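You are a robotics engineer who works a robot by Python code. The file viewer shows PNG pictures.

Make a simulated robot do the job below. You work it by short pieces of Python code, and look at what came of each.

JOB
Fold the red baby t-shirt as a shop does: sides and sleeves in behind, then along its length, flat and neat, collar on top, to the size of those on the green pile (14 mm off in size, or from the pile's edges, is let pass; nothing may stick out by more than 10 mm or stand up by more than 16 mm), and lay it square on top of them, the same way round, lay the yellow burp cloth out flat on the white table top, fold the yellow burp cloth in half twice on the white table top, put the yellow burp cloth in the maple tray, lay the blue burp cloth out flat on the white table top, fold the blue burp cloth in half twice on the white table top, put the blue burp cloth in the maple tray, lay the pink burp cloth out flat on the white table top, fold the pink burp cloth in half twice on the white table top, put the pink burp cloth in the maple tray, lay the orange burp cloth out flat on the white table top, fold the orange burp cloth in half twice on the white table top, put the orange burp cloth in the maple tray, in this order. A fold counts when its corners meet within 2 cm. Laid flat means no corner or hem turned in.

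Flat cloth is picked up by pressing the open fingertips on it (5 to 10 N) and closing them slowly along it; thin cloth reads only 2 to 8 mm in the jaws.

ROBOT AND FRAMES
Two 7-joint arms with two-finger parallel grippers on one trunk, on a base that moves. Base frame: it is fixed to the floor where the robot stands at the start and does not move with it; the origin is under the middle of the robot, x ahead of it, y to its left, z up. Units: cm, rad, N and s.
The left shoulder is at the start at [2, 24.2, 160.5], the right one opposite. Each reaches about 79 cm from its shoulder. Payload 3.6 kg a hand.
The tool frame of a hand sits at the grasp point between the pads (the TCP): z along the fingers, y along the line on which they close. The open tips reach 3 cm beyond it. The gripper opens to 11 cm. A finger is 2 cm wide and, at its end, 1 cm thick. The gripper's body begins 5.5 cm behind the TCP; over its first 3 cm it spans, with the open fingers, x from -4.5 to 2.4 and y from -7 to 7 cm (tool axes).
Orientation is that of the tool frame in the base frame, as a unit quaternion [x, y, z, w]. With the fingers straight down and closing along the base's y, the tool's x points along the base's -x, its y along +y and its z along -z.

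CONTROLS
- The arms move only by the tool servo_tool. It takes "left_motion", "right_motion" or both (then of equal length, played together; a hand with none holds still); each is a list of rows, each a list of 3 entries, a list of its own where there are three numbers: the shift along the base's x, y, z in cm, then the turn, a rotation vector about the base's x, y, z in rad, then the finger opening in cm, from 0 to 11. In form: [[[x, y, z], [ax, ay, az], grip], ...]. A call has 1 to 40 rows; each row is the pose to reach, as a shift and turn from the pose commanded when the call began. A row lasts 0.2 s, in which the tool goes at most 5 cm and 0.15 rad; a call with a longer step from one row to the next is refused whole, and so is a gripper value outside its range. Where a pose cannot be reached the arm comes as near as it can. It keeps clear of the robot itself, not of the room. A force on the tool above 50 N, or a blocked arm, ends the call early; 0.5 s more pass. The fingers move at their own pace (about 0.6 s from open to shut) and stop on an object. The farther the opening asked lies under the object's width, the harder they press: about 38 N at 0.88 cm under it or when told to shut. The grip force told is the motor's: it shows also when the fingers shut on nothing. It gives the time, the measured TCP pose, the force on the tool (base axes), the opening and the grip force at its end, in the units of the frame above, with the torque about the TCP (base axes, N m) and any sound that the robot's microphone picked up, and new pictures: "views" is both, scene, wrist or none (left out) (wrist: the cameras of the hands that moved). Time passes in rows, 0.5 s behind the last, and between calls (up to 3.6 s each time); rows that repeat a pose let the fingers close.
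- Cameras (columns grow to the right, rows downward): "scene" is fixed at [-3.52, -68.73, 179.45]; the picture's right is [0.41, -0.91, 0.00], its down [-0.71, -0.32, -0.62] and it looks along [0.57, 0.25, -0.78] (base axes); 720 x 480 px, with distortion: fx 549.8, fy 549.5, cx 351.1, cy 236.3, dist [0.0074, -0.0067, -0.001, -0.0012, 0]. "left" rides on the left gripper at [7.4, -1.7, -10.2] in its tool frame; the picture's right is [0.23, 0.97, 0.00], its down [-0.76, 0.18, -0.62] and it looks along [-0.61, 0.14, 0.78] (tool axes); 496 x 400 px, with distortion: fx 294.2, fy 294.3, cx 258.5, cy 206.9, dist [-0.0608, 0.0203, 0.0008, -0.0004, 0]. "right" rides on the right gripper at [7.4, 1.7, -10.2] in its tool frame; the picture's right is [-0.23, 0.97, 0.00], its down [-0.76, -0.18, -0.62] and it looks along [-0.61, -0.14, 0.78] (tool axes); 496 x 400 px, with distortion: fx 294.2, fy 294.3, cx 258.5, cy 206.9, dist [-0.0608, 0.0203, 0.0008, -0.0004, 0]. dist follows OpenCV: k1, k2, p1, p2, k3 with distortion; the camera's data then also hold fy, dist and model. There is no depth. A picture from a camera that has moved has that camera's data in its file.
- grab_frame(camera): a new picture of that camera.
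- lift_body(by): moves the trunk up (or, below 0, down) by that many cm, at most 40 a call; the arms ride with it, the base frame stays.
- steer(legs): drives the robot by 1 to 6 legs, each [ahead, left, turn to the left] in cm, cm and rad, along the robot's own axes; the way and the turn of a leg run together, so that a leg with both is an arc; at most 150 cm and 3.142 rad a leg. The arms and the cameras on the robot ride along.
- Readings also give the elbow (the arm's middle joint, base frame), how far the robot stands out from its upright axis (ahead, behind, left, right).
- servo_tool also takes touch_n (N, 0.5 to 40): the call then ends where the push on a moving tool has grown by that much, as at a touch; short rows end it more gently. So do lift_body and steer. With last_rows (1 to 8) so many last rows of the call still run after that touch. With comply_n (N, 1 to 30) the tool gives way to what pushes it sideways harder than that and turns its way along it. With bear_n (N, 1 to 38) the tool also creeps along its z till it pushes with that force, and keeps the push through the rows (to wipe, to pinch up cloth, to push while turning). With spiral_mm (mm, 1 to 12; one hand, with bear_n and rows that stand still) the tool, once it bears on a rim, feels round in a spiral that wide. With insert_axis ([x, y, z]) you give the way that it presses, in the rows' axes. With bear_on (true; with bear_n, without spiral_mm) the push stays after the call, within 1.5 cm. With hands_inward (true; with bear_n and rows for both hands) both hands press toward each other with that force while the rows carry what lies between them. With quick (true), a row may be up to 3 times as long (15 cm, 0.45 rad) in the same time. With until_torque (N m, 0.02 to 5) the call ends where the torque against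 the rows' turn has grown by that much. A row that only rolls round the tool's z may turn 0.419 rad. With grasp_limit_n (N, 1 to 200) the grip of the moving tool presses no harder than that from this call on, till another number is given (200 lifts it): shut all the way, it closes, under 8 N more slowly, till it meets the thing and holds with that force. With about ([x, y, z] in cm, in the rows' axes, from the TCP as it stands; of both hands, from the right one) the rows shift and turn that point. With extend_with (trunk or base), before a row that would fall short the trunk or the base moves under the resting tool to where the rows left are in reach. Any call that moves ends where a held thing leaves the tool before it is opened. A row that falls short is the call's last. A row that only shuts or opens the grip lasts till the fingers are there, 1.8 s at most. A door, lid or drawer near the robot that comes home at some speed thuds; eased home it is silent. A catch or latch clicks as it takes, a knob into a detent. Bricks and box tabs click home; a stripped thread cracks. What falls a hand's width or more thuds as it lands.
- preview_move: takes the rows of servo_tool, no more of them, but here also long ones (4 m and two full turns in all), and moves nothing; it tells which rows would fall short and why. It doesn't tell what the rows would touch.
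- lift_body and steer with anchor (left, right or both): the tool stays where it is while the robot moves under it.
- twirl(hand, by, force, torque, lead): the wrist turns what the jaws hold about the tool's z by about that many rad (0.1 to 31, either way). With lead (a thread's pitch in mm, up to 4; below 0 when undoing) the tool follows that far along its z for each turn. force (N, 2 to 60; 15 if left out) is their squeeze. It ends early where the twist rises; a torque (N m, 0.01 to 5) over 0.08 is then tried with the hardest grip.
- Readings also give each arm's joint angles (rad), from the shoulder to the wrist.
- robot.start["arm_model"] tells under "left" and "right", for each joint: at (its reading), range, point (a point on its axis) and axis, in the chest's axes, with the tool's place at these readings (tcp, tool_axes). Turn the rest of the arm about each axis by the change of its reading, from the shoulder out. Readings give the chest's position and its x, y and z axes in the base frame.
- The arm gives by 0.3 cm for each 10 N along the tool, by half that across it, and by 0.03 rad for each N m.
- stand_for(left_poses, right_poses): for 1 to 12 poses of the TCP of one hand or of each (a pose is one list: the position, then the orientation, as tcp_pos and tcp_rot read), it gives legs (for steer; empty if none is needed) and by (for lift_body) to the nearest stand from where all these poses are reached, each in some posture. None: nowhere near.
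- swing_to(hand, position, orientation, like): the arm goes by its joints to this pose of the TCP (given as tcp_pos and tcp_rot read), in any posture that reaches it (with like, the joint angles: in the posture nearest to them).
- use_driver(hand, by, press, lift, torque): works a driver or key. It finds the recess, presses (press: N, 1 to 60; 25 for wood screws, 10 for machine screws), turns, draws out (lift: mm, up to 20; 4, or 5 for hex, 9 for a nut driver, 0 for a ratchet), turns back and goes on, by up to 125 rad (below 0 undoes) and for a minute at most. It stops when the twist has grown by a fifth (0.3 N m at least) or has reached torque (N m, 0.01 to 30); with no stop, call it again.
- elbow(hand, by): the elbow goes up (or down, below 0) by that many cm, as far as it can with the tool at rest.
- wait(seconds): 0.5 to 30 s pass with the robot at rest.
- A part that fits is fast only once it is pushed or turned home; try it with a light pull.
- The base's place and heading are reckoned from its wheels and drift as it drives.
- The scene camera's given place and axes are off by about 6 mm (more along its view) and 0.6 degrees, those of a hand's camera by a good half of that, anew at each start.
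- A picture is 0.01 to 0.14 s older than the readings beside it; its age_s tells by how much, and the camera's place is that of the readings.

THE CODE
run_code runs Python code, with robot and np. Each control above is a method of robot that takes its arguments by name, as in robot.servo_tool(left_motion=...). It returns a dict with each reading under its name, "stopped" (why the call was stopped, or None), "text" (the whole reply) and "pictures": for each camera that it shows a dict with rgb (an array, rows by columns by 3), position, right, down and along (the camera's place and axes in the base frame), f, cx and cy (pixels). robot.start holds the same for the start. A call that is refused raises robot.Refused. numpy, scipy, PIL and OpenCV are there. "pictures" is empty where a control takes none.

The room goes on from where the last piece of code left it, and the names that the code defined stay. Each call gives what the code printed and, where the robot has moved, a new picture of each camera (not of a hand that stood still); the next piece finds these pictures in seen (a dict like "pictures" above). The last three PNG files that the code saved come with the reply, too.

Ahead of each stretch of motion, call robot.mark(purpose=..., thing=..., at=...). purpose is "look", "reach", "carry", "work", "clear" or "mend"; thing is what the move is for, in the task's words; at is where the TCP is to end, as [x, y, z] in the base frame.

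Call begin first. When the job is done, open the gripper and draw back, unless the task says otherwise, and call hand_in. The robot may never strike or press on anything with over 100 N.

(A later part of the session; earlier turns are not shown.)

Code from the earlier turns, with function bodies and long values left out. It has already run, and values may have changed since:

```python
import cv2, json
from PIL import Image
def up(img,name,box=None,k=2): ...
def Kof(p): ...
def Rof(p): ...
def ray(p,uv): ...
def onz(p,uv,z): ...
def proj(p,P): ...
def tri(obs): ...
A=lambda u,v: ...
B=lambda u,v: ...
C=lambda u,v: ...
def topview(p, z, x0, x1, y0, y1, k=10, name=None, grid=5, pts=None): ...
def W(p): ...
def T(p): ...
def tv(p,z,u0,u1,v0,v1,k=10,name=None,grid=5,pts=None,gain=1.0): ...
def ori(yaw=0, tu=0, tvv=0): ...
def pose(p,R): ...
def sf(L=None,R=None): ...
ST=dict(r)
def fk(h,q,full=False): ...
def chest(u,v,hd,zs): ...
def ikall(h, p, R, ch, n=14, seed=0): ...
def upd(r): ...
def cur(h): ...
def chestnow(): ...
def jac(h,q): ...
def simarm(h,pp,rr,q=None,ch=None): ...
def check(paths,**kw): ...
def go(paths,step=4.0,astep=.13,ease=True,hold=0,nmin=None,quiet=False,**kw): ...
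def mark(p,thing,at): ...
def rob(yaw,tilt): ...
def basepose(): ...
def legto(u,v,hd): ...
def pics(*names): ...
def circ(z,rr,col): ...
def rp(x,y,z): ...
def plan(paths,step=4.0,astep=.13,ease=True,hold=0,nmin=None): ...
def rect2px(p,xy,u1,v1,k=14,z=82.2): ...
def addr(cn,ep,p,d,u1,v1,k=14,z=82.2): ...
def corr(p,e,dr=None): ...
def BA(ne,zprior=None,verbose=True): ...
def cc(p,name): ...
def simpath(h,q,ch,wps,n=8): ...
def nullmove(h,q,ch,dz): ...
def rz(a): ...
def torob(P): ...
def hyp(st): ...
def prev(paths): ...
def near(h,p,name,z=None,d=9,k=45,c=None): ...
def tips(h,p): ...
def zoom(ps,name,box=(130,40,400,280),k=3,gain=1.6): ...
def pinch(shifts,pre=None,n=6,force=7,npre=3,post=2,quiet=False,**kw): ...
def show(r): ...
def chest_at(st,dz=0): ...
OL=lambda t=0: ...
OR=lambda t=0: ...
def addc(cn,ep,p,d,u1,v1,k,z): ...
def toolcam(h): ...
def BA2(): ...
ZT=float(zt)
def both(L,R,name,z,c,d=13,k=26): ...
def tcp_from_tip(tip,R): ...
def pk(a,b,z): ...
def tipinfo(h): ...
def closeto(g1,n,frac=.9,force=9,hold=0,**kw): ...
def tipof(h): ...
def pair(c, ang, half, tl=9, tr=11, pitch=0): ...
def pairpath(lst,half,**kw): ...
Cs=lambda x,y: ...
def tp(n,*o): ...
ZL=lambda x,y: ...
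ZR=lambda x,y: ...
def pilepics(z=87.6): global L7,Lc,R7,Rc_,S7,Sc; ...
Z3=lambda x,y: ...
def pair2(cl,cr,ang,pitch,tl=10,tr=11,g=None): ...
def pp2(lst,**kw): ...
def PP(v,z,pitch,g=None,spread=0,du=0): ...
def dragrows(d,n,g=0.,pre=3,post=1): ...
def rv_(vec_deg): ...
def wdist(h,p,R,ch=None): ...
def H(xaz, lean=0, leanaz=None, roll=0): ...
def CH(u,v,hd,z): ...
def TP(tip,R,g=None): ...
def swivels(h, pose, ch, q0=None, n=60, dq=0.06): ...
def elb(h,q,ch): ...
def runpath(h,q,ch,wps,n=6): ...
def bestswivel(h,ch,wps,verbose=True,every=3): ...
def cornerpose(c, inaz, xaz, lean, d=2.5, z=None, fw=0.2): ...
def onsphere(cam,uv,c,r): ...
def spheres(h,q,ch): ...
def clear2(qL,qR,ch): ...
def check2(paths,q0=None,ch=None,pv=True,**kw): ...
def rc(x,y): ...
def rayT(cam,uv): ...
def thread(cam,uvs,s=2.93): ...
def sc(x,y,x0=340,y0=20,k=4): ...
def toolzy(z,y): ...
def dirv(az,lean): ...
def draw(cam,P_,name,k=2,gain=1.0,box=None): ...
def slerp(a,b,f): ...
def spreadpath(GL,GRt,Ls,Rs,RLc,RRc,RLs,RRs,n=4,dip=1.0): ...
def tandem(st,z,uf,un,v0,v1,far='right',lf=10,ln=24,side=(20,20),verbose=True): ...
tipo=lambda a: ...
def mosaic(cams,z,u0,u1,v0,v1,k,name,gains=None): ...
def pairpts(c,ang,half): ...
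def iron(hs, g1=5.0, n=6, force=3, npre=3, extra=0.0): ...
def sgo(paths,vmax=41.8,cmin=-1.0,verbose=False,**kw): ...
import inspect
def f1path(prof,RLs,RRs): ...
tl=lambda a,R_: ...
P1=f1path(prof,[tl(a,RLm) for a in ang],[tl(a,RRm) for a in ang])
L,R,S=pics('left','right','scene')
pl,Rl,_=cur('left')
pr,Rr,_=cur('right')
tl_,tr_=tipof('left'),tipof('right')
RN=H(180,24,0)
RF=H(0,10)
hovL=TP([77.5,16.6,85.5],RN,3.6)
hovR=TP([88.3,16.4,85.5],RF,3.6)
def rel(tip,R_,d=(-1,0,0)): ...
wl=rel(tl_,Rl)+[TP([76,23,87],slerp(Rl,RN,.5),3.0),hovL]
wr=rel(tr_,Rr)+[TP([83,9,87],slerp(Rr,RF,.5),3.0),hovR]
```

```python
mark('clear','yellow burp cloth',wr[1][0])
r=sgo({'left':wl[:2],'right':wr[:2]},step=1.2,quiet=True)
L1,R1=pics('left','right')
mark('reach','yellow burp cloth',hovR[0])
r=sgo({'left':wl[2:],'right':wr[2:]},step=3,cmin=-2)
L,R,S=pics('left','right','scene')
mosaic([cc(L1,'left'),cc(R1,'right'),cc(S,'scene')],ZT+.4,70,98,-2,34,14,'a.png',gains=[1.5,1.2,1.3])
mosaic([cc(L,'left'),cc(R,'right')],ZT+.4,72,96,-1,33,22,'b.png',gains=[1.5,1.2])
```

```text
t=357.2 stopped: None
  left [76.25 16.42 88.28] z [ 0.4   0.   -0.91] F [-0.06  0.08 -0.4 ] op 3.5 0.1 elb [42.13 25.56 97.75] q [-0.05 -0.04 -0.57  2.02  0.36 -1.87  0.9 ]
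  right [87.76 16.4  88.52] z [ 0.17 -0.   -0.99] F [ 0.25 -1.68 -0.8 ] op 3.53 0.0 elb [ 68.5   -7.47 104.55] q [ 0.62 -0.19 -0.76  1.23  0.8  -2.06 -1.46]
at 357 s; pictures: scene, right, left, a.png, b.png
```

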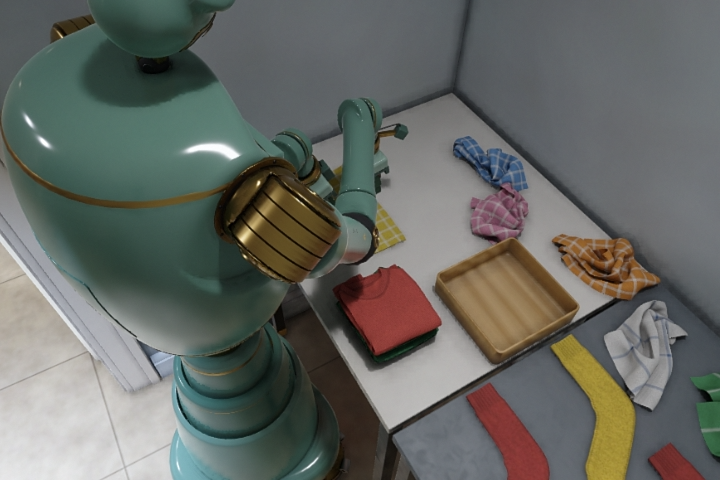

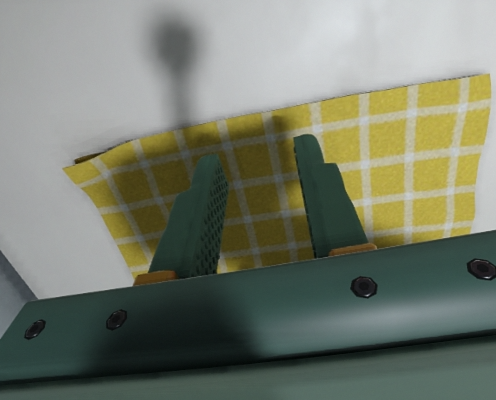

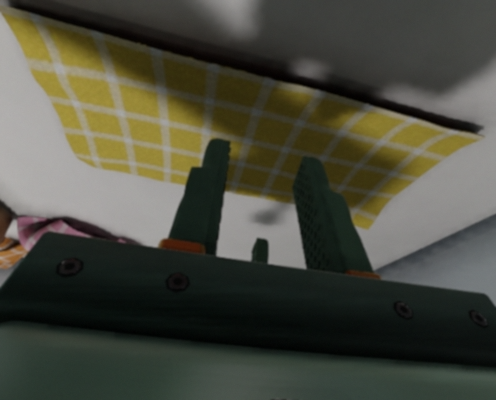

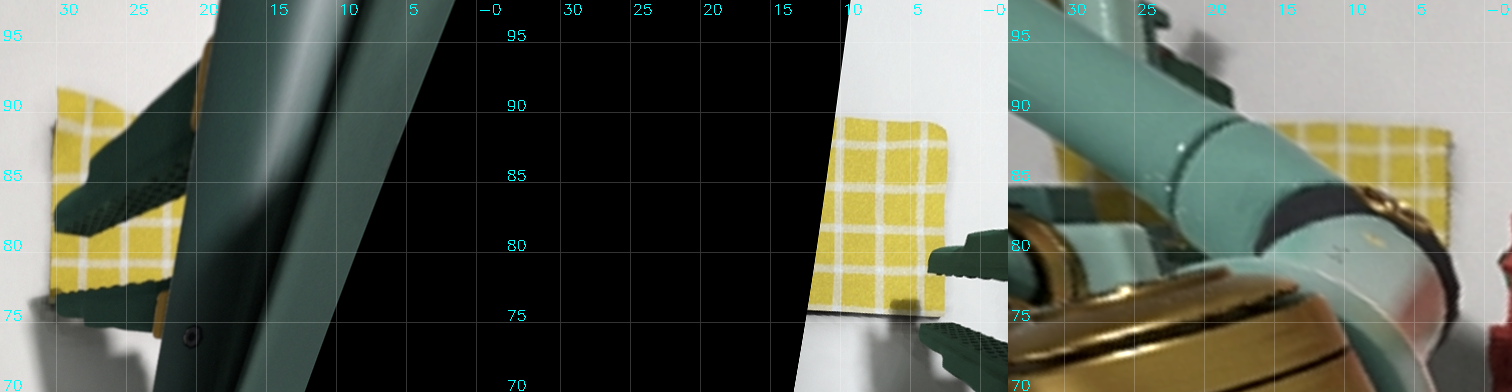

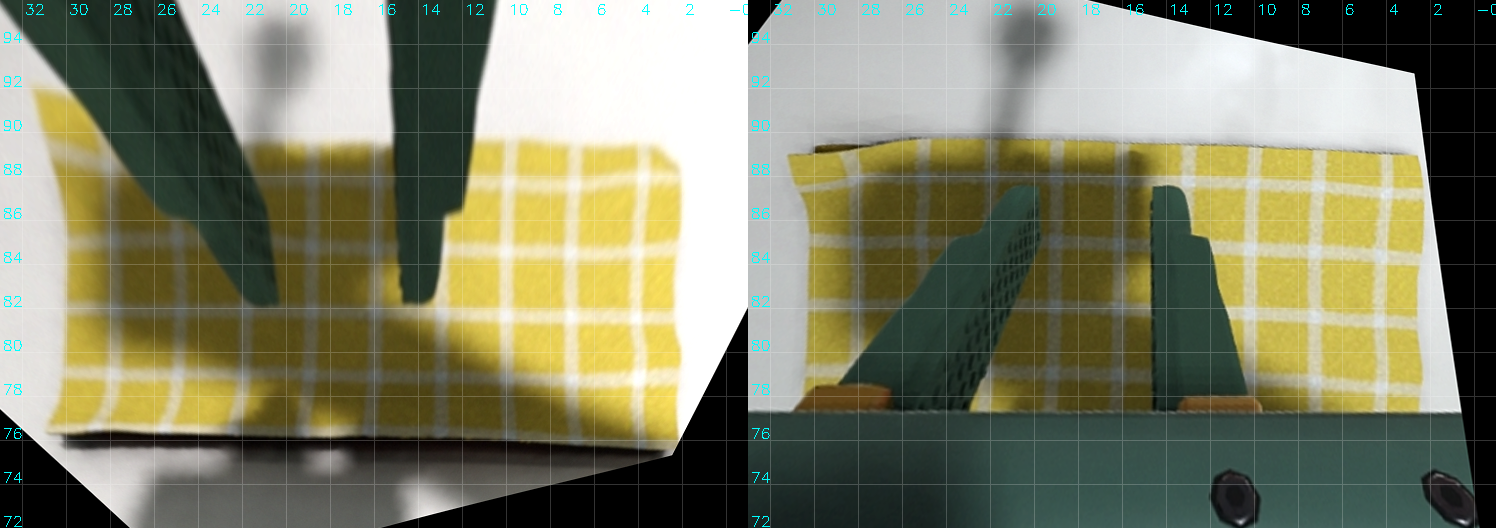

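```python
a=cv2.resize(L['rgb'][190:260,330:430],None,fx=8,fy=8,interpolation=cv2.INTER_CUBIC)
b=cv2.resize(R['rgb'][130:200,50:150],None,fx=8,fy=8,interpolation=cv2.INTER_CUBIC)
Image.fromarray(np.hstack([np.clip(a*1.6,0,255).astype(np.uint8),b])).save('a.png')
a=cv2.resize(L['rgb'][120:190,55:155],None,fx=8,fy=8,interpolation=cv2.INTER_CUBIC)
b=cv2.resize(R['rgb'][55:125,396:496],None,fx=8,fy=8,interpolation=cv2.INTER_CUBIC)
Image.fromarray(np.hstack([np.clip(a*1.6,0,255).astype(np.uint8),b])).save('b.png')
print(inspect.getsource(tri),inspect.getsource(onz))
```

```text
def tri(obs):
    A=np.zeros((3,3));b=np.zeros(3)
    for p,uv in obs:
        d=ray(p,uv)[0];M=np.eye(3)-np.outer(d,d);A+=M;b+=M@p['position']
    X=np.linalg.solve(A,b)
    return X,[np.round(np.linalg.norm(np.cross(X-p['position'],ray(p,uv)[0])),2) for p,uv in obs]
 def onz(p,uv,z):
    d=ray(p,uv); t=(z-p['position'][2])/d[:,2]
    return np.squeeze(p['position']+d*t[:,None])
at 357 s; pictures: a.png, b.png
```

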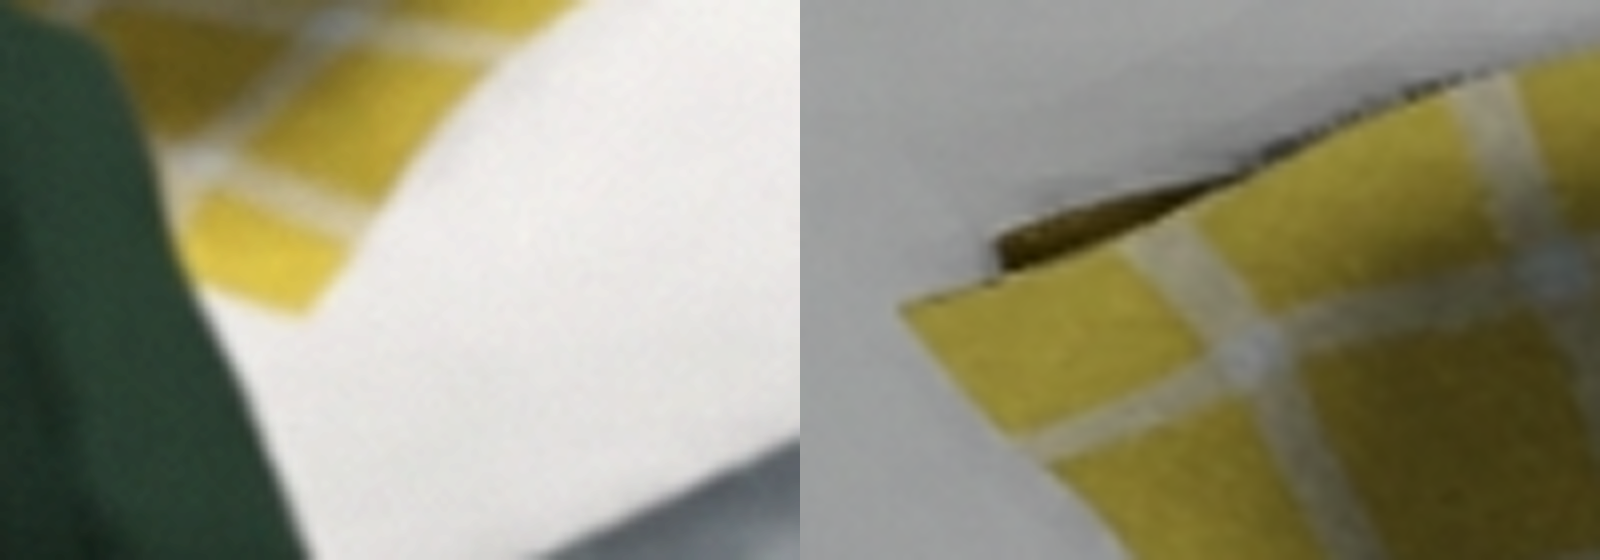

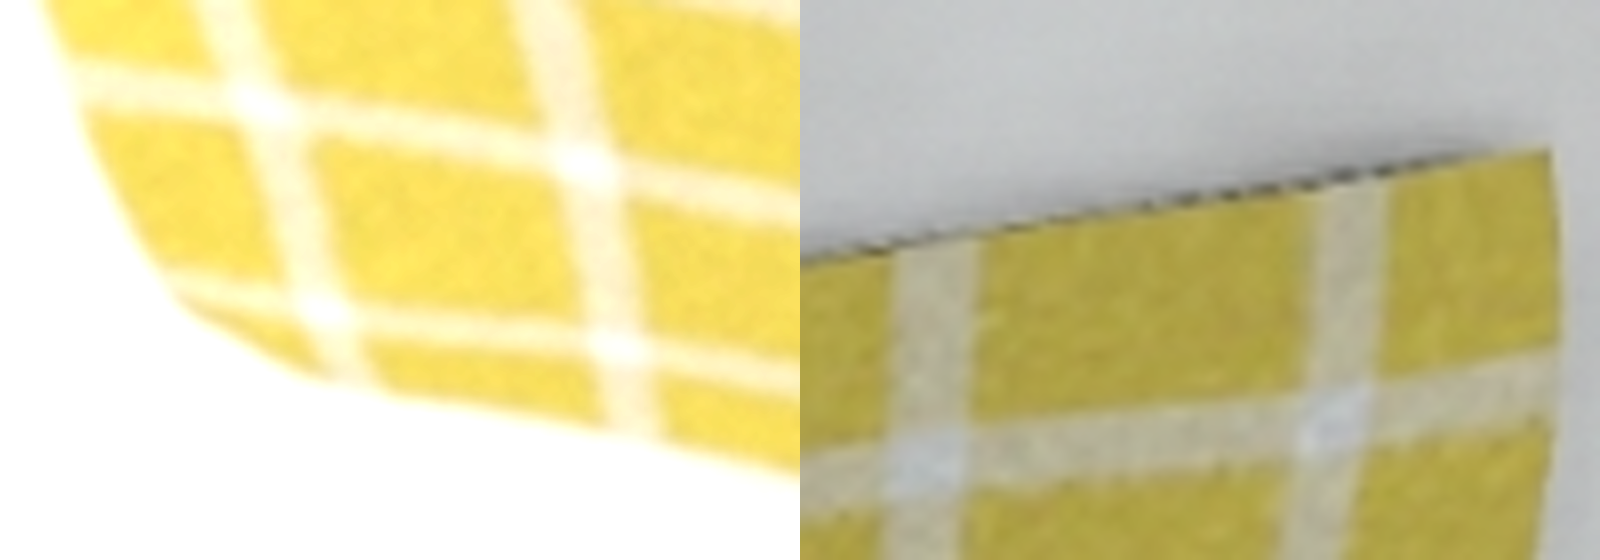

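```python
Lc,Rc_=cc(L,'left'),cc(R,'right')
f=lambda x,y,x0,y0:(x0+x/8-.5,y0+y/8-.5)
tp('top corner',(Lc,f(305,320,330,190)),(Rc_,f(97,305,50,130)))
tp('cross near corner',(Lc,f(200,160,330,190)),(Rc_,f(450,355,50,130)))
tp('cross2',(Lc,f(330,22,330,190)),(Rc_,f(755,270,50,130)))
print('bottom corner',T(onz(Rc_,f(197,238,50,130),ZT+.15)))
tp('r cross',(Lc,f(320,315,55,120)),(Rc_,f(535,430,396,55)))
tp('r cross2',(Lc,f(620,352,55,120)),(Rc_,f(130,468,396,55)))
print('r corner',T(onz(Rc_,f(750,150,396,55),ZT+.2)))
```

```text
top corner [89.32 29.84 81.82] [0.05, 0.05]
cross near corner [87.94 27.78 80.67] [0.1, 0.1]
cross2 [86.95 27.63 78.43] [1.42, 1.42]
bottom corner [89.31 30.11 80.09]
r cross [87.26  4.1  80.77] [0.08, 0.08]
r cross2 [87.5   7.01 80.41] [0.07, 0.07]
r corner [88.87  2.43 80.14]
at 357 s; pictures: none, as the robot has not moved
```

```python
pN=np.array([77.9,16.4,ZT+.75]);pF=np.array([88.3,16.3,ZT+.5])
def f2path(prof,pN,pF,RN,RF,sgn):
    # prof rows: (centre u, centre v, z of far tip, yaw deg, tilt deg)
    c0=(pN+pF)/2;wl=[];wr=[]
    for u_,v_,z_,yaw,t in prof:
        Rz_=rz(yaw);Rw=rv_([0,0,yaw])*rv_([-sgn*t,0,0])
        c=np.array([u_,v_,z_+(c0[2]-pF[2])])
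        wl.append(TP(c+Rz_.apply(pN-c0),Rw*RN,0));wr.append(TP(c+Rz_.apply(pF-c0),Rw*RF,0))
    return {'left':wl,'right':wr}
pre={'left':[TP(pN,RN,3.6)],'right':[TP(pF,RF,3.6)]}
for yaw,cs in ((0,(84,4)),(-30,(82,6)),(-60,(79,9)),(-90,(77,13))):
    d=dirv(90+yaw,90)[:2];cs=np.array(cs,float);c0=((pN+pF)/2)[:2]
    prof=[(*c0,83,0,0),(*(c0*.8+cs*.2),90,yaw*.15,0),(*(c0*.3+cs*.7),95,yaw*.6,0),(*(cs-d),95,yaw,0)]
    for s,z_,t in ((0,93.5,2),(3.5,91,5),(7,87.8,8),(10.5,84.5,11),(13.5,81.7,14)): prof.append((*(cs+d*s),z_,yaw,t))
    P2=f2path(prof,pN,pF,RN,RF,1);print('yaw',yaw)
    check2({h:pre[h]+P2[h] for h in P2},step=4)
```

```text
yaw 0
15 rows: left hand would fall short: row 7, 8, 9, 10 (row 7: the arm would meet the other arm; short by 2.3 cm and 0.0 rad; another posture of the arm reaches the last pose; with extend_with the robot looks for a place from which the rows are in reach)
  left q_end [-0.02  0.1  -0.48  1.92  0.62 -1.58  0.81] elb [42.3 30.5 97.8] | arm max v 36.5, elbow min z 97.8, q2min -0.40 q4min 1.87 q6 -2.22..-1.58 err 0.7
  right q_end [ 0.86 -0.38 -0.95  0.61  0.75 -1.84 -1.5 ] elb [ 70.5  -0.9 110.5] | arm max v 27.5, elbow min z 101.4, q2min -0.38 q4min 0.61 q6 -2.85..-1.82 err 0.0
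  clearance -2.3 (14, 7) row 8
yaw -30
15 rows: right hand would fall short: row 14, 15 (row 14: joint 2 at its end (1 is at the shoulder); short by 0.4 cm and 0.0 rad; the last pose is in reach with the trunk moved by -15.0 cm; with extend_with the robot looks for a place from which the rows are in reach)
  left q_end [ 0.22  0.03 -0.26  1.62  1.02 -1.79  0.16] elb [50.2 30.4 98.7] | arm max v 36.4, elbow min z 97.8, q2min -0.28 q4min 1.62 q6 -2.32..-1.67 err 0.0
  right q_end [ 2.97 -0.4  -2.57  0.03 -2.86  2.86  3.  ] elb [ 58.8  -3.4 155.8] | arm max v 23.9, elbow min z 102.1, q2min -0.40 q4min 0.03 q6 -2.86..2.86 err 97.9
  clearance -1.2 (13, 8) row 8
yaw -60
19 rows: right hand would fall short: row 19 (row 19: the arm is stretched; short by 1.5 cm and 0.017 rad; the last pose is in reach with the trunk moved by -15.0 cm; with extend_with the robot looks for a place from which the rows are in reach)
  left q_end [ 0.51 -0.07 -0.15  1.19  1.15 -2.01 -0.33] elb [ 59.   29.4 102.3] | arm max v 35.4, elbow min z 97.8, q2min -0.20 q4min 1.19 q6 -2.66..-1.67 err 0.0
  right q_end [ 1.23 -0.4  -0.55  0.03  0.7  -1.64 -0.91] elb [ 76.    0.1 120.1] | arm max v 23.9, elbow min z 101.2, q2min -0.40 q4min 0.03 q6 -2.86..-1.64 err 6.0
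  clearance 0.9 (13, 8) row 7
yaw -90
22 rows: every row is in reach
  left q_end [ 0.89 -0.18 -0.12  0.52  1.02 -1.94 -0.91] elb [ 67.9  27.8 110.4] | arm max v 39.8, elbow min z 97.8, q2min -0.29 q4min 0.52 q6 -2.86..-1.67 err 0.0
  right q_end [ 0.84 -0.27 -0.35  0.63  0.8  -2.15 -0.21] elb [ 72.9  -4.9 109.6] | arm max v 23.9, elbow min z 100.8, q2min -0.40 q4min 0.63 q6 -2.86..-1.81 err 11.6
  clearance 2.4 (13, 8) row 6
at 357 s; pictures: scene
```

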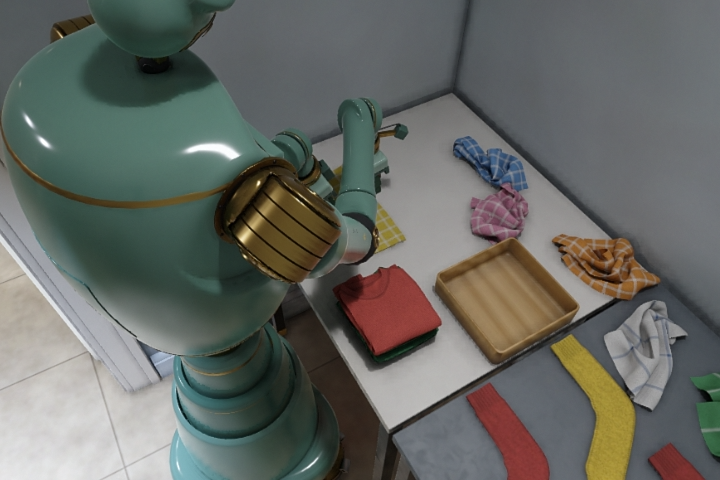

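```python
def mk(yaw,cs,tmax=10,L_=13.0,zt=94.6):
    d=dirv(90+yaw,90)[:2];cs=np.array(cs,float);c0=((pN+pF)/2)[:2]
    prof=[(*c0,83,0,0),(*(c0*.85+cs*.15),89,yaw*.2,0),(*(c0*.5+cs*.5),94,yaw*.65,0),(*(cs-d*.8),zt,yaw,-2)]
    for s,z_,t in ((.03,93.2,0),(.28,90.8,.2),(.54,87.7,.5),(.8,84.4,.8),(1,81.8,1)): prof.append((*(cs+d*s*L_),z_,yaw,t*tmax))
    return f2path(prof,pN,pF,RN,RF,1)
for yaw,cs,tm in ((-90,(76,10),8),(-75,(76.5,8),8),(-20,(80,5),8),(-40,(78,5),8)):
    P2=mk(yaw,cs,tm);print('yaw',yaw)
    check2({h:pre[h]+P2[h] for h in P2},step=4)
```

```text
yaw -90
22 rows: every row is in reach
  left q_end [ 0.68 -0.15 -0.3   0.93  1.14 -1.99 -0.76] elb [ 63.3  27.4 105.5] | arm max v 39.8, elbow min z 97.8, q2min -0.15 q4min 0.93 q6 -2.61..-1.67 err 0.0
  right q_end [ 0.58 -0.23 -0.3   1.09  0.76 -2.35 -0.14] elb [ 67.8  -7.3 104.2] | arm max v 23.9, elbow min z 100.7, q2min -0.40 q4min 1.09 q6 -2.86..-1.81 err 7.9
  clearance 3.2 (13, 8) row 7
yaw -75
20 rows: every row is in reach
  left q_end [ 0.53 -0.09 -0.29  1.19  1.14 -1.98 -0.5 ] elb [ 59.3  28.4 102.5] | arm max v 34.7, elbow min z 97.8, q2min -0.09 q4min 1.19 q6 -2.63..-1.67 err 0.0
  right q_end [ 0.65 -0.24 -0.38  0.98  0.71 -2.24 -0.4 ] elb [ 69.3  -6.6 105.4] | arm max v 23.9, elbow min z 100.7, q2min -0.40 q4min 0.98 q6 -2.86..-1.82 err 5.5
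  clearance 2.4 (13, 8) row 7
yaw -20
15 rows: left hand would fall short: row 8, 9 (row 8: the arm would meet the other arm; short by 3.3 cm and 0.052 rad; another posture of the arm reaches the last pose; with extend_with the robot looks for a place from which the rows are in reach)
  left q_end [ 0.06  0.13 -0.44  1.88  0.79 -1.68  0.46] elb [44.4 32.  98. ] | arm max v 38.0, elbow min z 97.8, q2min -0.27 q4min 1.87 q6 -2.27..-1.67 err 0.0
  right q_end [ 0.75 -0.3  -0.77  0.82  0.71 -1.96 -1.2 ] elb [ 69.9  -3.6 107.8] | arm max v 25.2, elbow min z 100.8, q2min -0.34 q4min 0.82 q6 -2.86..-1.82 err 0.5
  clearance -2.0 (13, 8) row 8
yaw -40
16 rows: every row is in reach
  left q_end [ 0.2   0.08 -0.39  1.7   1.   -1.78  0.1 ] elb [49.1 31.5 98.6] | arm max v 37.5, elbow min z 97.8, q2min -0.18 q4min 1.70 q6 -2.36..-1.67 err 0.0
  right q_end [ 0.71 -0.28 -0.58  0.87  0.65 -2.06 -0.94] elb [ 69.6  -4.6 106.9] | arm max v 23.9, elbow min z 101.0, q2min -0.40 q4min 0.87 q6 -2.86..-1.82 err 0.8
  clearance -0.1 (13, 8) row 9
at 357 s; pictures: scene
```

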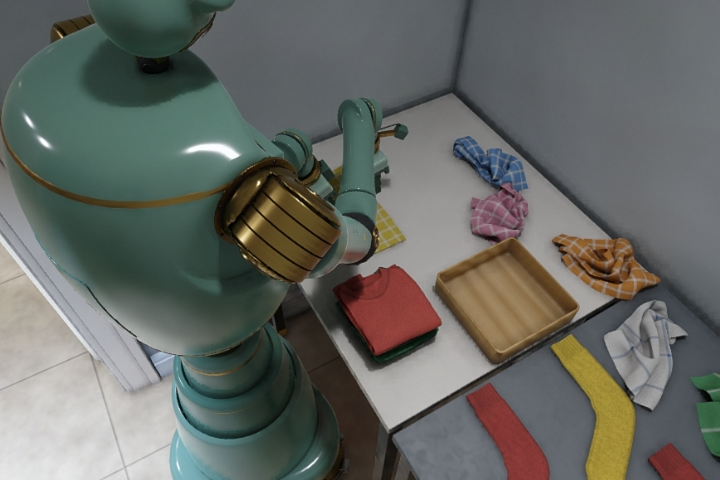

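```python
pN=np.array([78.2,16.3,ZT+.85]);pF=np.array([88.6,16.25,ZT+.55])
eL=tipof('left')-np.array([77.5,16.6,85.5]);eR=tipof('right')-np.array([88.3,16.4,85.5]);print(eL,eR)
mark('reach','yellow burp cloth',tcp_from_tip(pF,RF))
r=sgo({'left':[TP(pN,RN,3.6)],'right':[TP(pF,RF,3.6)]},step=1.6,cmin=-2)
print(tipof('left'),tipof('right'))
r=pinch({'left':[0,0,0],'right':[0,0,0]},n=7,force=8,npre=4)
print(tipof('left'),tipof('right'))
L,R=pics('left','right')
mosaic([cc(L,'left'),cc(R,'right')],ZT+.4,72,96,-1,33,22,'b.png',gains=[1.3,1.2])
```

```text
[-0.04 -0.18  0.04] [-0.03 -0.01  0.06]
t=358.9 stopped: None
  left [76.96 16.35 83.45] z [ 0.41  0.   -0.91] F [ 0.16 -0.38  0.9 ] op 3.5 0.1 elb [42.72 27.05 97.76] q [-0.02  0.02 -0.6   1.86  0.3  -1.67  0.89]
  right [88.16 16.23 83.4 ] z [ 0.17  0.01 -0.98] F [-0.32 -0.24  0.6 ] op 3.52 0.0 elb [ 68.73  -8.12 104.69] q [ 0.64 -0.17 -0.84  1.07  0.73 -1.79 -1.56]
[78.18 16.36 80.71] [88.68 16.25 80.45]
t=366.8 stopped: None
  left [77.2  16.29 83.34] z [ 0.42  0.   -0.91] F [ 1.72 -0.47 10.1 ] op 0.32 38.0 elb [42.53 27.42 97.72] q [-0.02  0.02 -0.6   1.85  0.29 -1.64  0.88]
  right [88.18 16.38 83.47] z [ 0.18  0.01 -0.98] F [-0.36  0.48  6.9 ] op 0.29 24.8 elb [ 68.98  -7.73 104.79] q [ 0.65 -0.17 -0.85  1.06  0.72 -1.78 -1.57]
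[78.46 16.3  80.62] [88.71 16.4  80.52]
at 367 s; pictures: scene, right, left, b.png
```

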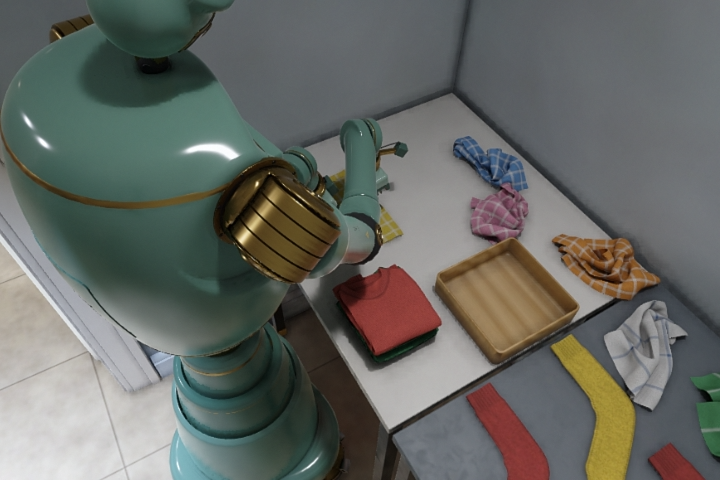

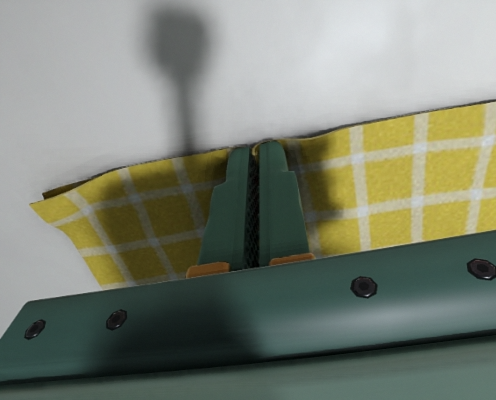

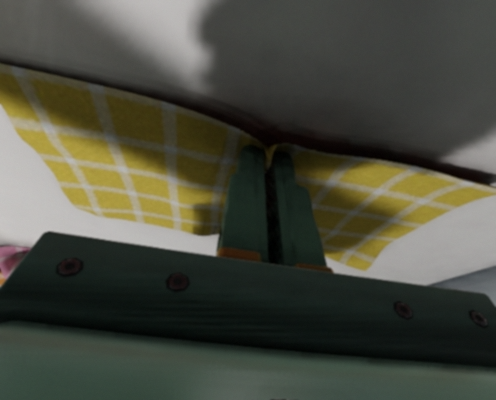

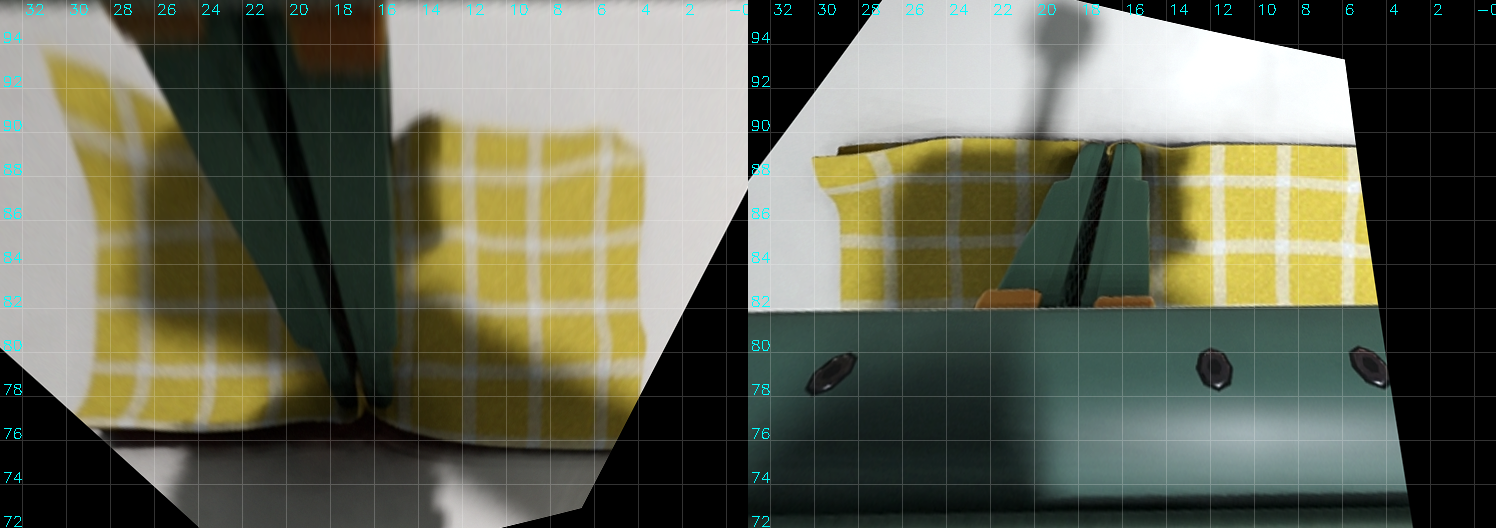

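```python
pN=tipof('left')+[0,0,.0];pF=tipof('right');pN[0]=78.3
P2=mk(-90,(76.2,10.5),8)
mark('work','yellow burp cloth',P2['right'][-1][0])
r=sgo({h:P2[h][:2] for h in P2},step=2,cmin=-2)
print(tipof('left')-tipof('right'))
L,R=pics('left','right')
zoom([L,R],'a.png')
```

```text
t=368.6 stopped: None
  left [76.36 17.66 91.41] z [ 0.38 -0.12 -0.92] F [ 1.78 -0.55 -0.7 ] op 0.29 38.4 elb [43.12 27.47 97.74] q [ 0.    0.01 -0.5   2.13  0.66 -2.02  0.64]
  right [86.96 14.09 91.45] z [ 0.16 -0.06 -0.99] F [-0.8  -0.09  0.1 ] op 0.29 24.5 elb [ 66.63  -7.29 103.59] q [ 0.56 -0.22 -0.66  1.39  0.84 -2.34 -1.08]
[-9.94  3.37  0.17]
at 369 s; pictures: scene, right, left, a.png
```

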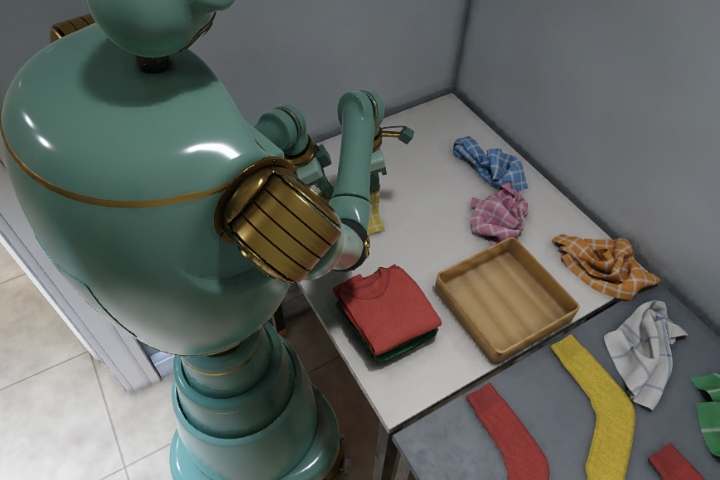

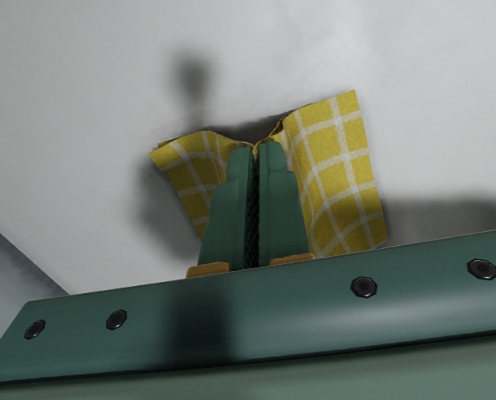

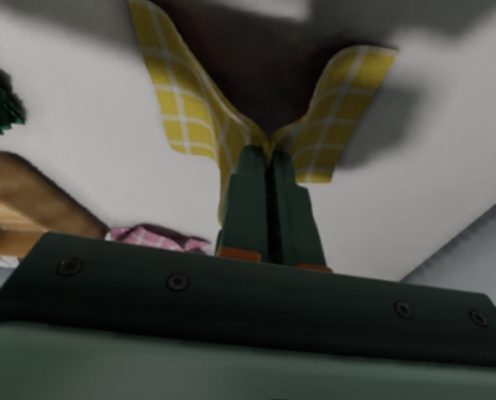

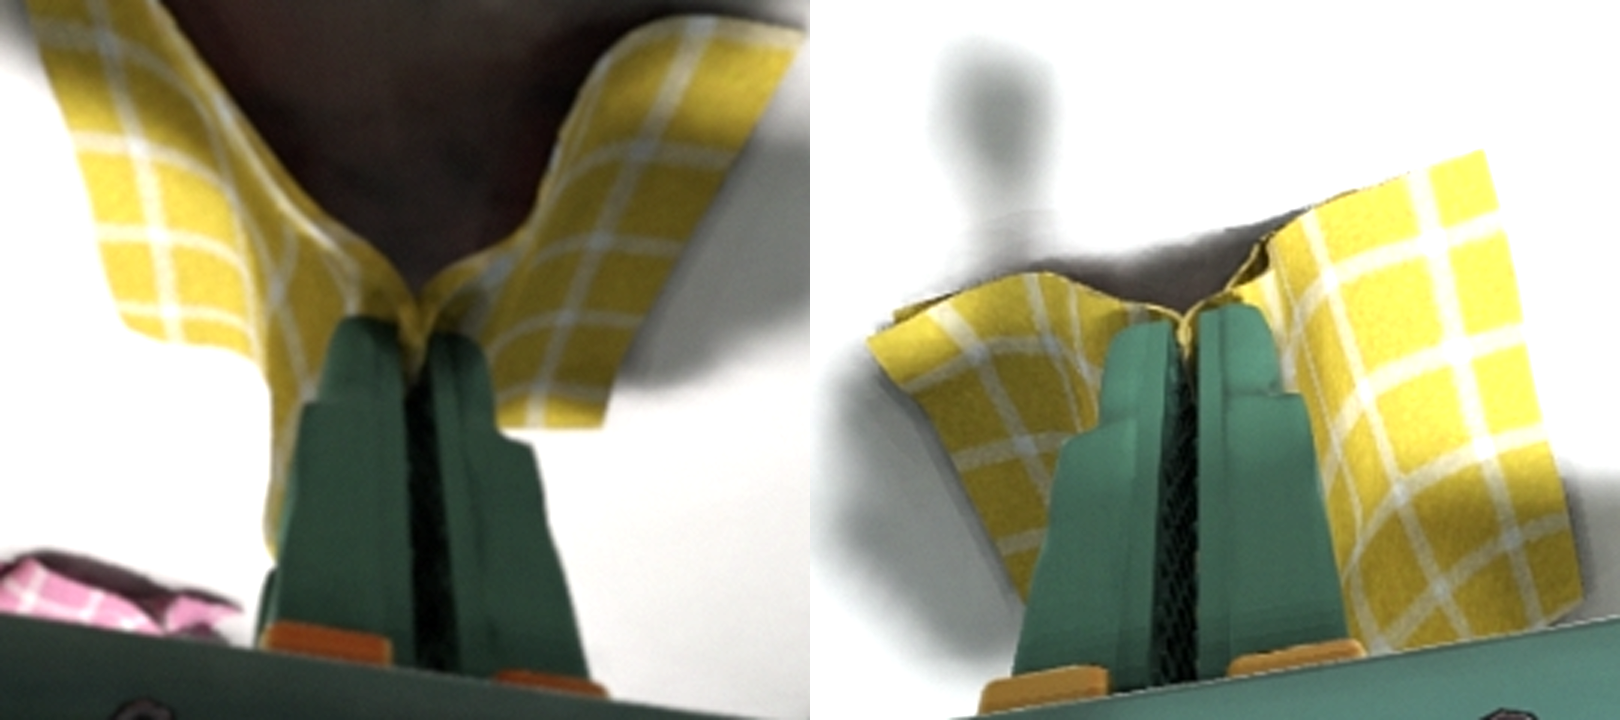

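```python
pN[0]=78.45
P2=mk(-90,(76.6,10.5),8,zt=95.0)
try:
    r=sgo({h:P2[h][2:4] for h in P2},step=2.5,astep=.1,cmin=-2)
except RuntimeError as e: print(e)
print(tipof('left')-tipof('right'))
L,R=pics('left','right')
zoom([L,R],'a.png',gain=1.3)
```

```text
t=373.2 stopped: None
  left [75.53 16.65 97.84] z [ 0.03 -0.4  -0.92] F [ 0.26  0.32 -0.4 ] op 0.29 38.2 elb [ 53.15  37.19 101.07] q [ 0.4   0.26 -0.59  2.09  1.75 -2.42  0.1 ]
  right [75.74  5.72 97.98] z [ 0.03 -0.18 -0.98] F [ 0.14 -0.02 -0.6 ] op 0.29 25.3 elb [ 82.07 -18.89 118.53] q [ 1.29  0.29 -1.64  1.98  1.97 -2.15  1.1 ]
[-0.22 10.28  0.06]
at 374 s; pictures: scene, right, left, a.png
```

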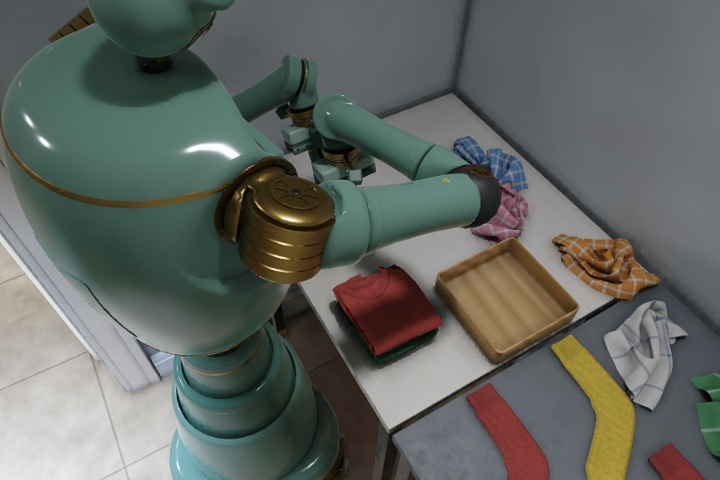

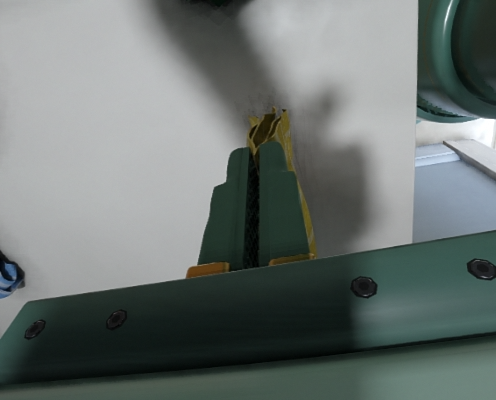

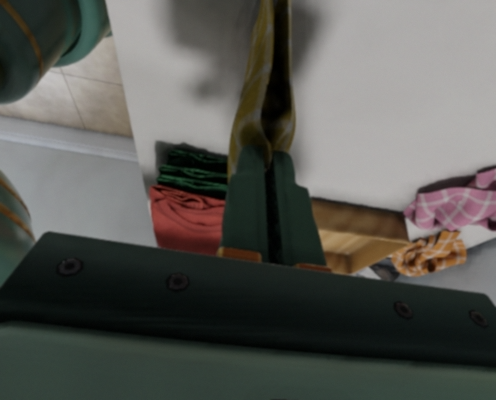

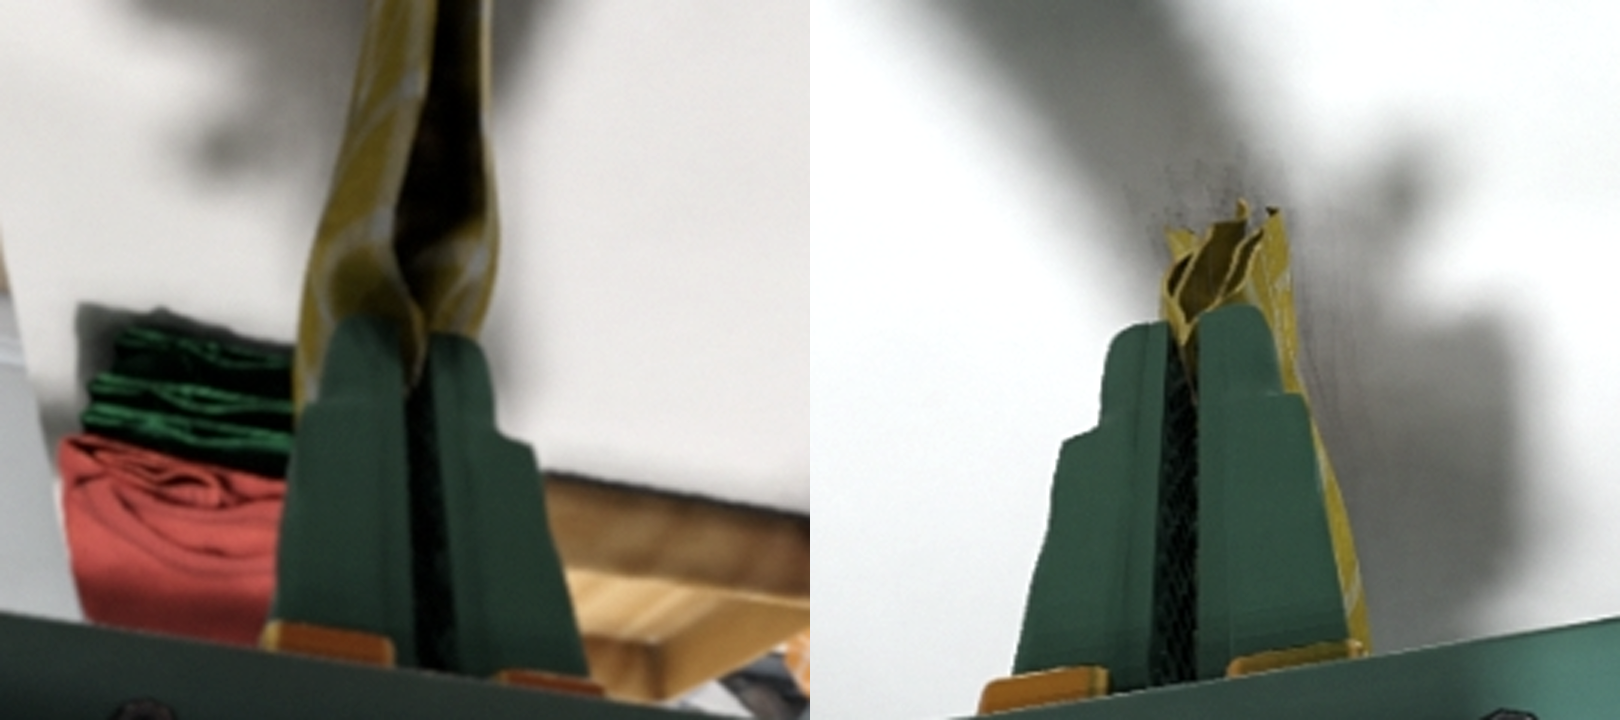

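```python
prof=[(77.2,10.5,93.2,-90,0),(80,10.5,92.2,-90,2),(82.5,10.5,90.3,-90,4),(85.3,10.5,87.3,-90,6),(87.8,10.5,84.3,-90,8),(89.6,10.5,81.9,-90,10)]
P3=f2path(prof,pN,pF,RN,RF,1)
check2({h:P3[h][:2] for h in P3},step=1.5)
check2(P3,step=2)
q=np.array(ST['left_joint angles']);sp=spheres('left',q,chestnow());print((sp[:,1]+sp[:,3]).round(1))
```

```text
6 rows: every row is in reach
  left q_end [ 0.46  0.16 -0.54  1.82  1.69 -2.4  -0.06] elb [ 55.9  34.8 101.3] | arm max v 43.1, elbow min z 100.7, q2min 0.16 q4min 1.82 q6 -2.42..-2.40 err 0.0
  right q_end [ 1.19  0.31 -1.55  1.77  1.91 -2.12  0.83] elb [ 81.1 -19.7 115.9] | arm max v 14.0, elbow min z 115.9, q2min 0.29 q4min 1.77 q6 -2.15..-2.12 err 0.0
  clearance 3.3 (13, 19) row 0
12 rows: every row is in reach
  left q_end [ 0.76 -0.09 -0.44  0.83  1.28 -1.93 -0.74] elb [ 64.9  29.  106.9] | arm max v 43.0, elbow min z 100.7, q2min -0.09 q4min 0.83 q6 -2.42..-1.93 err 0.0
  right q_end [ 1.03  0.11 -1.37  0.97  1.68 -1.9   0.1 ] elb [ 78.3 -14.  111.6] | arm max v 14.0, elbow min z 111.6, q2min 0.11 q4min 0.97 q6 -2.15..-1.90 err 0.0
  clearance 3.3 (13, 19) row 0
[37.2 38.8 40.3 41.9 43.4 40.3 38.4 36.6 34.7 32.8 31.  29.1 26.8 20.1 22.4 20.1 22.4 20.1 22.4 20.1 22.4 19.9 18.7 17.9 31. ]
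at 374 s; pictures: scene
```

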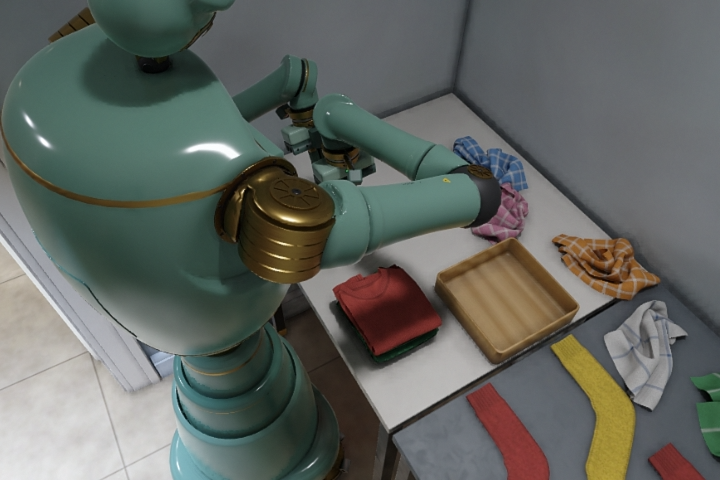

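```python
r=upd(robot.elbow('left',by=-1.5));show(r)
r=sgo({h:P3[h][:2] for h in P3},step=1.5,cmin=-2)
L,R=pics('left','right')
zoom([L,R],'a.png',box=(170,20,370,200),k=4,gain=1.3)
```

```text
Traceback (most recent call last):
  File "code198", line 1, in <module>
    r=upd(robot.elbow('left',by=-1.5));show(r)
          ~~~~~~~~~~~^^^^^^^^^^^^^^^^
TypeError: Robot.__getattr__.<locals>.call() takes 0 positional arguments but 1 was given
at 374 s; pictures: none, as the robot has not moved
```

```python
r=upd(robot.elbow(hand='left',by=-1.5));show(r)
r=sgo({h:P3[h][:2] for h in P3},step=1.5,cmin=-2)
L,R=pics('left','right')
zoom([L,R],'a.png',box=(170,20,370,200),k=4,gain=1.3)
```

```text
t=374.4 stopped: None
  left [75.54 16.61 97.86] z [ 0.03 -0.4  -0.92] F [-0.06 -0.42  0.4 ] op 0.29 38.0 elb [52.55 34.49 99.98] q [ 0.34  0.17 -0.5   2.09  1.8  -2.61  0.15]
  right [75.74  5.68 97.98] z [ 0.04 -0.18 -0.98] F [ 0.9   0.29 -0.4 ] op 0.29 25.1 elb [ 82.07 -18.89 118.53] q [ 1.29  0.28 -1.64  1.98  1.97 -2.15  1.1 ]
t=376.2 stopped: None
  left [79.99 16.91 95.21] z [-0.03 -0.41 -0.91] F [-0.7  -0.39 -0.5 ] op 0.29 38.3 elb [ 55.57  33.91 101.08] q [ 0.44  0.13 -0.5   1.82  1.69 -2.44 -0.05]
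  right [80.18  5.84 95.06] z [-0.03 -0.17 -0.98] F [-0.35  0.98 -0.4 ] op 0.29 24.8 elb [ 80.97 -19.59 115.88] q [ 1.19  0.31 -1.56  1.78  1.9  -2.11  0.83]
at 376 s; pictures: scene, right, left, a.png
```

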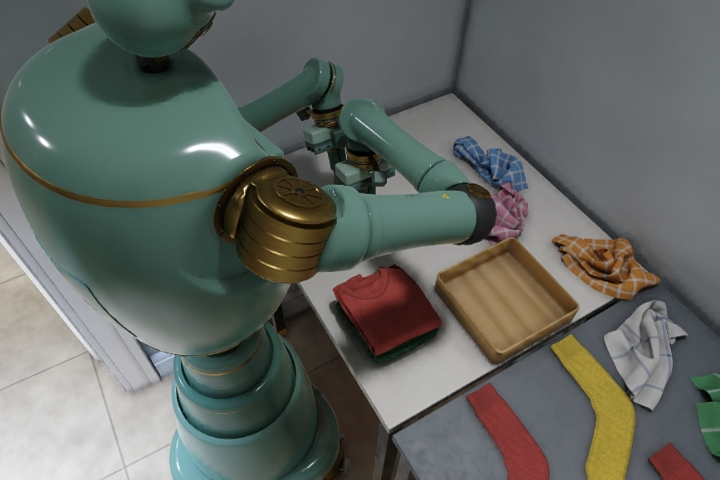

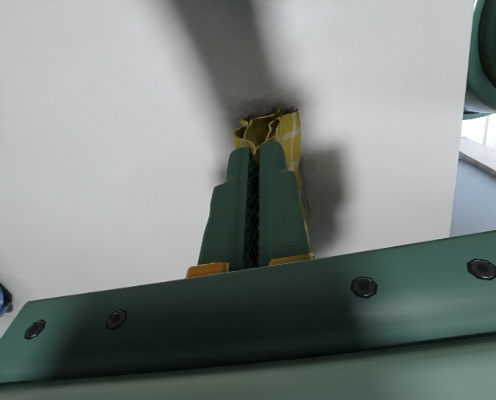

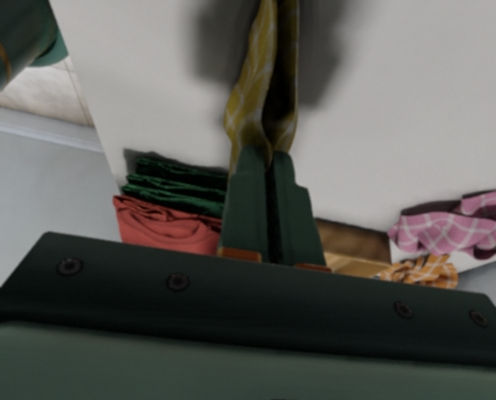

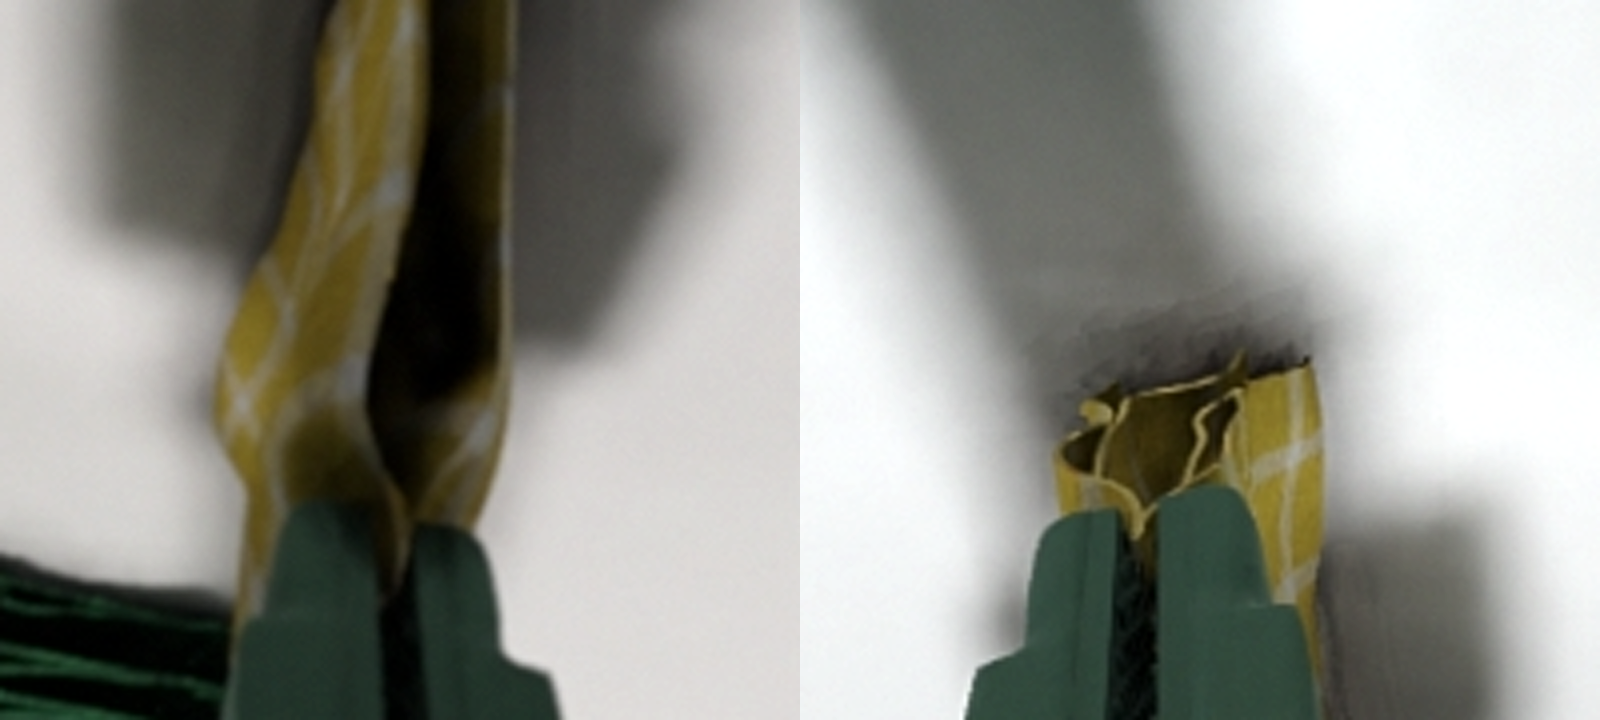

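```python
P4=f2path([(83,10.5,90.6,-90,4)],pN,pF,RN,RF,1)
r=sgo(P4,step=1.5,cmin=-2,quiet=True)
L,R=pics('left','right')
Image.fromarray(np.hstack([cv2.resize(np.clip(L['rgb'][0:180,170:370]*1.4,0,255).astype(np.uint8),None,fx=4,fy=4,interpolation=cv2.INTER_CUBIC),cv2.resize(np.clip(R['rgb'][80:200,200:330]*1.2,0,255).astype(np.uint8),None,fx=6,fy=6,interpolation=cv2.INTER_CUBIC)])).save('a.png')
```

```text
at 378 s; pictures: scene, right, left, a.png
```

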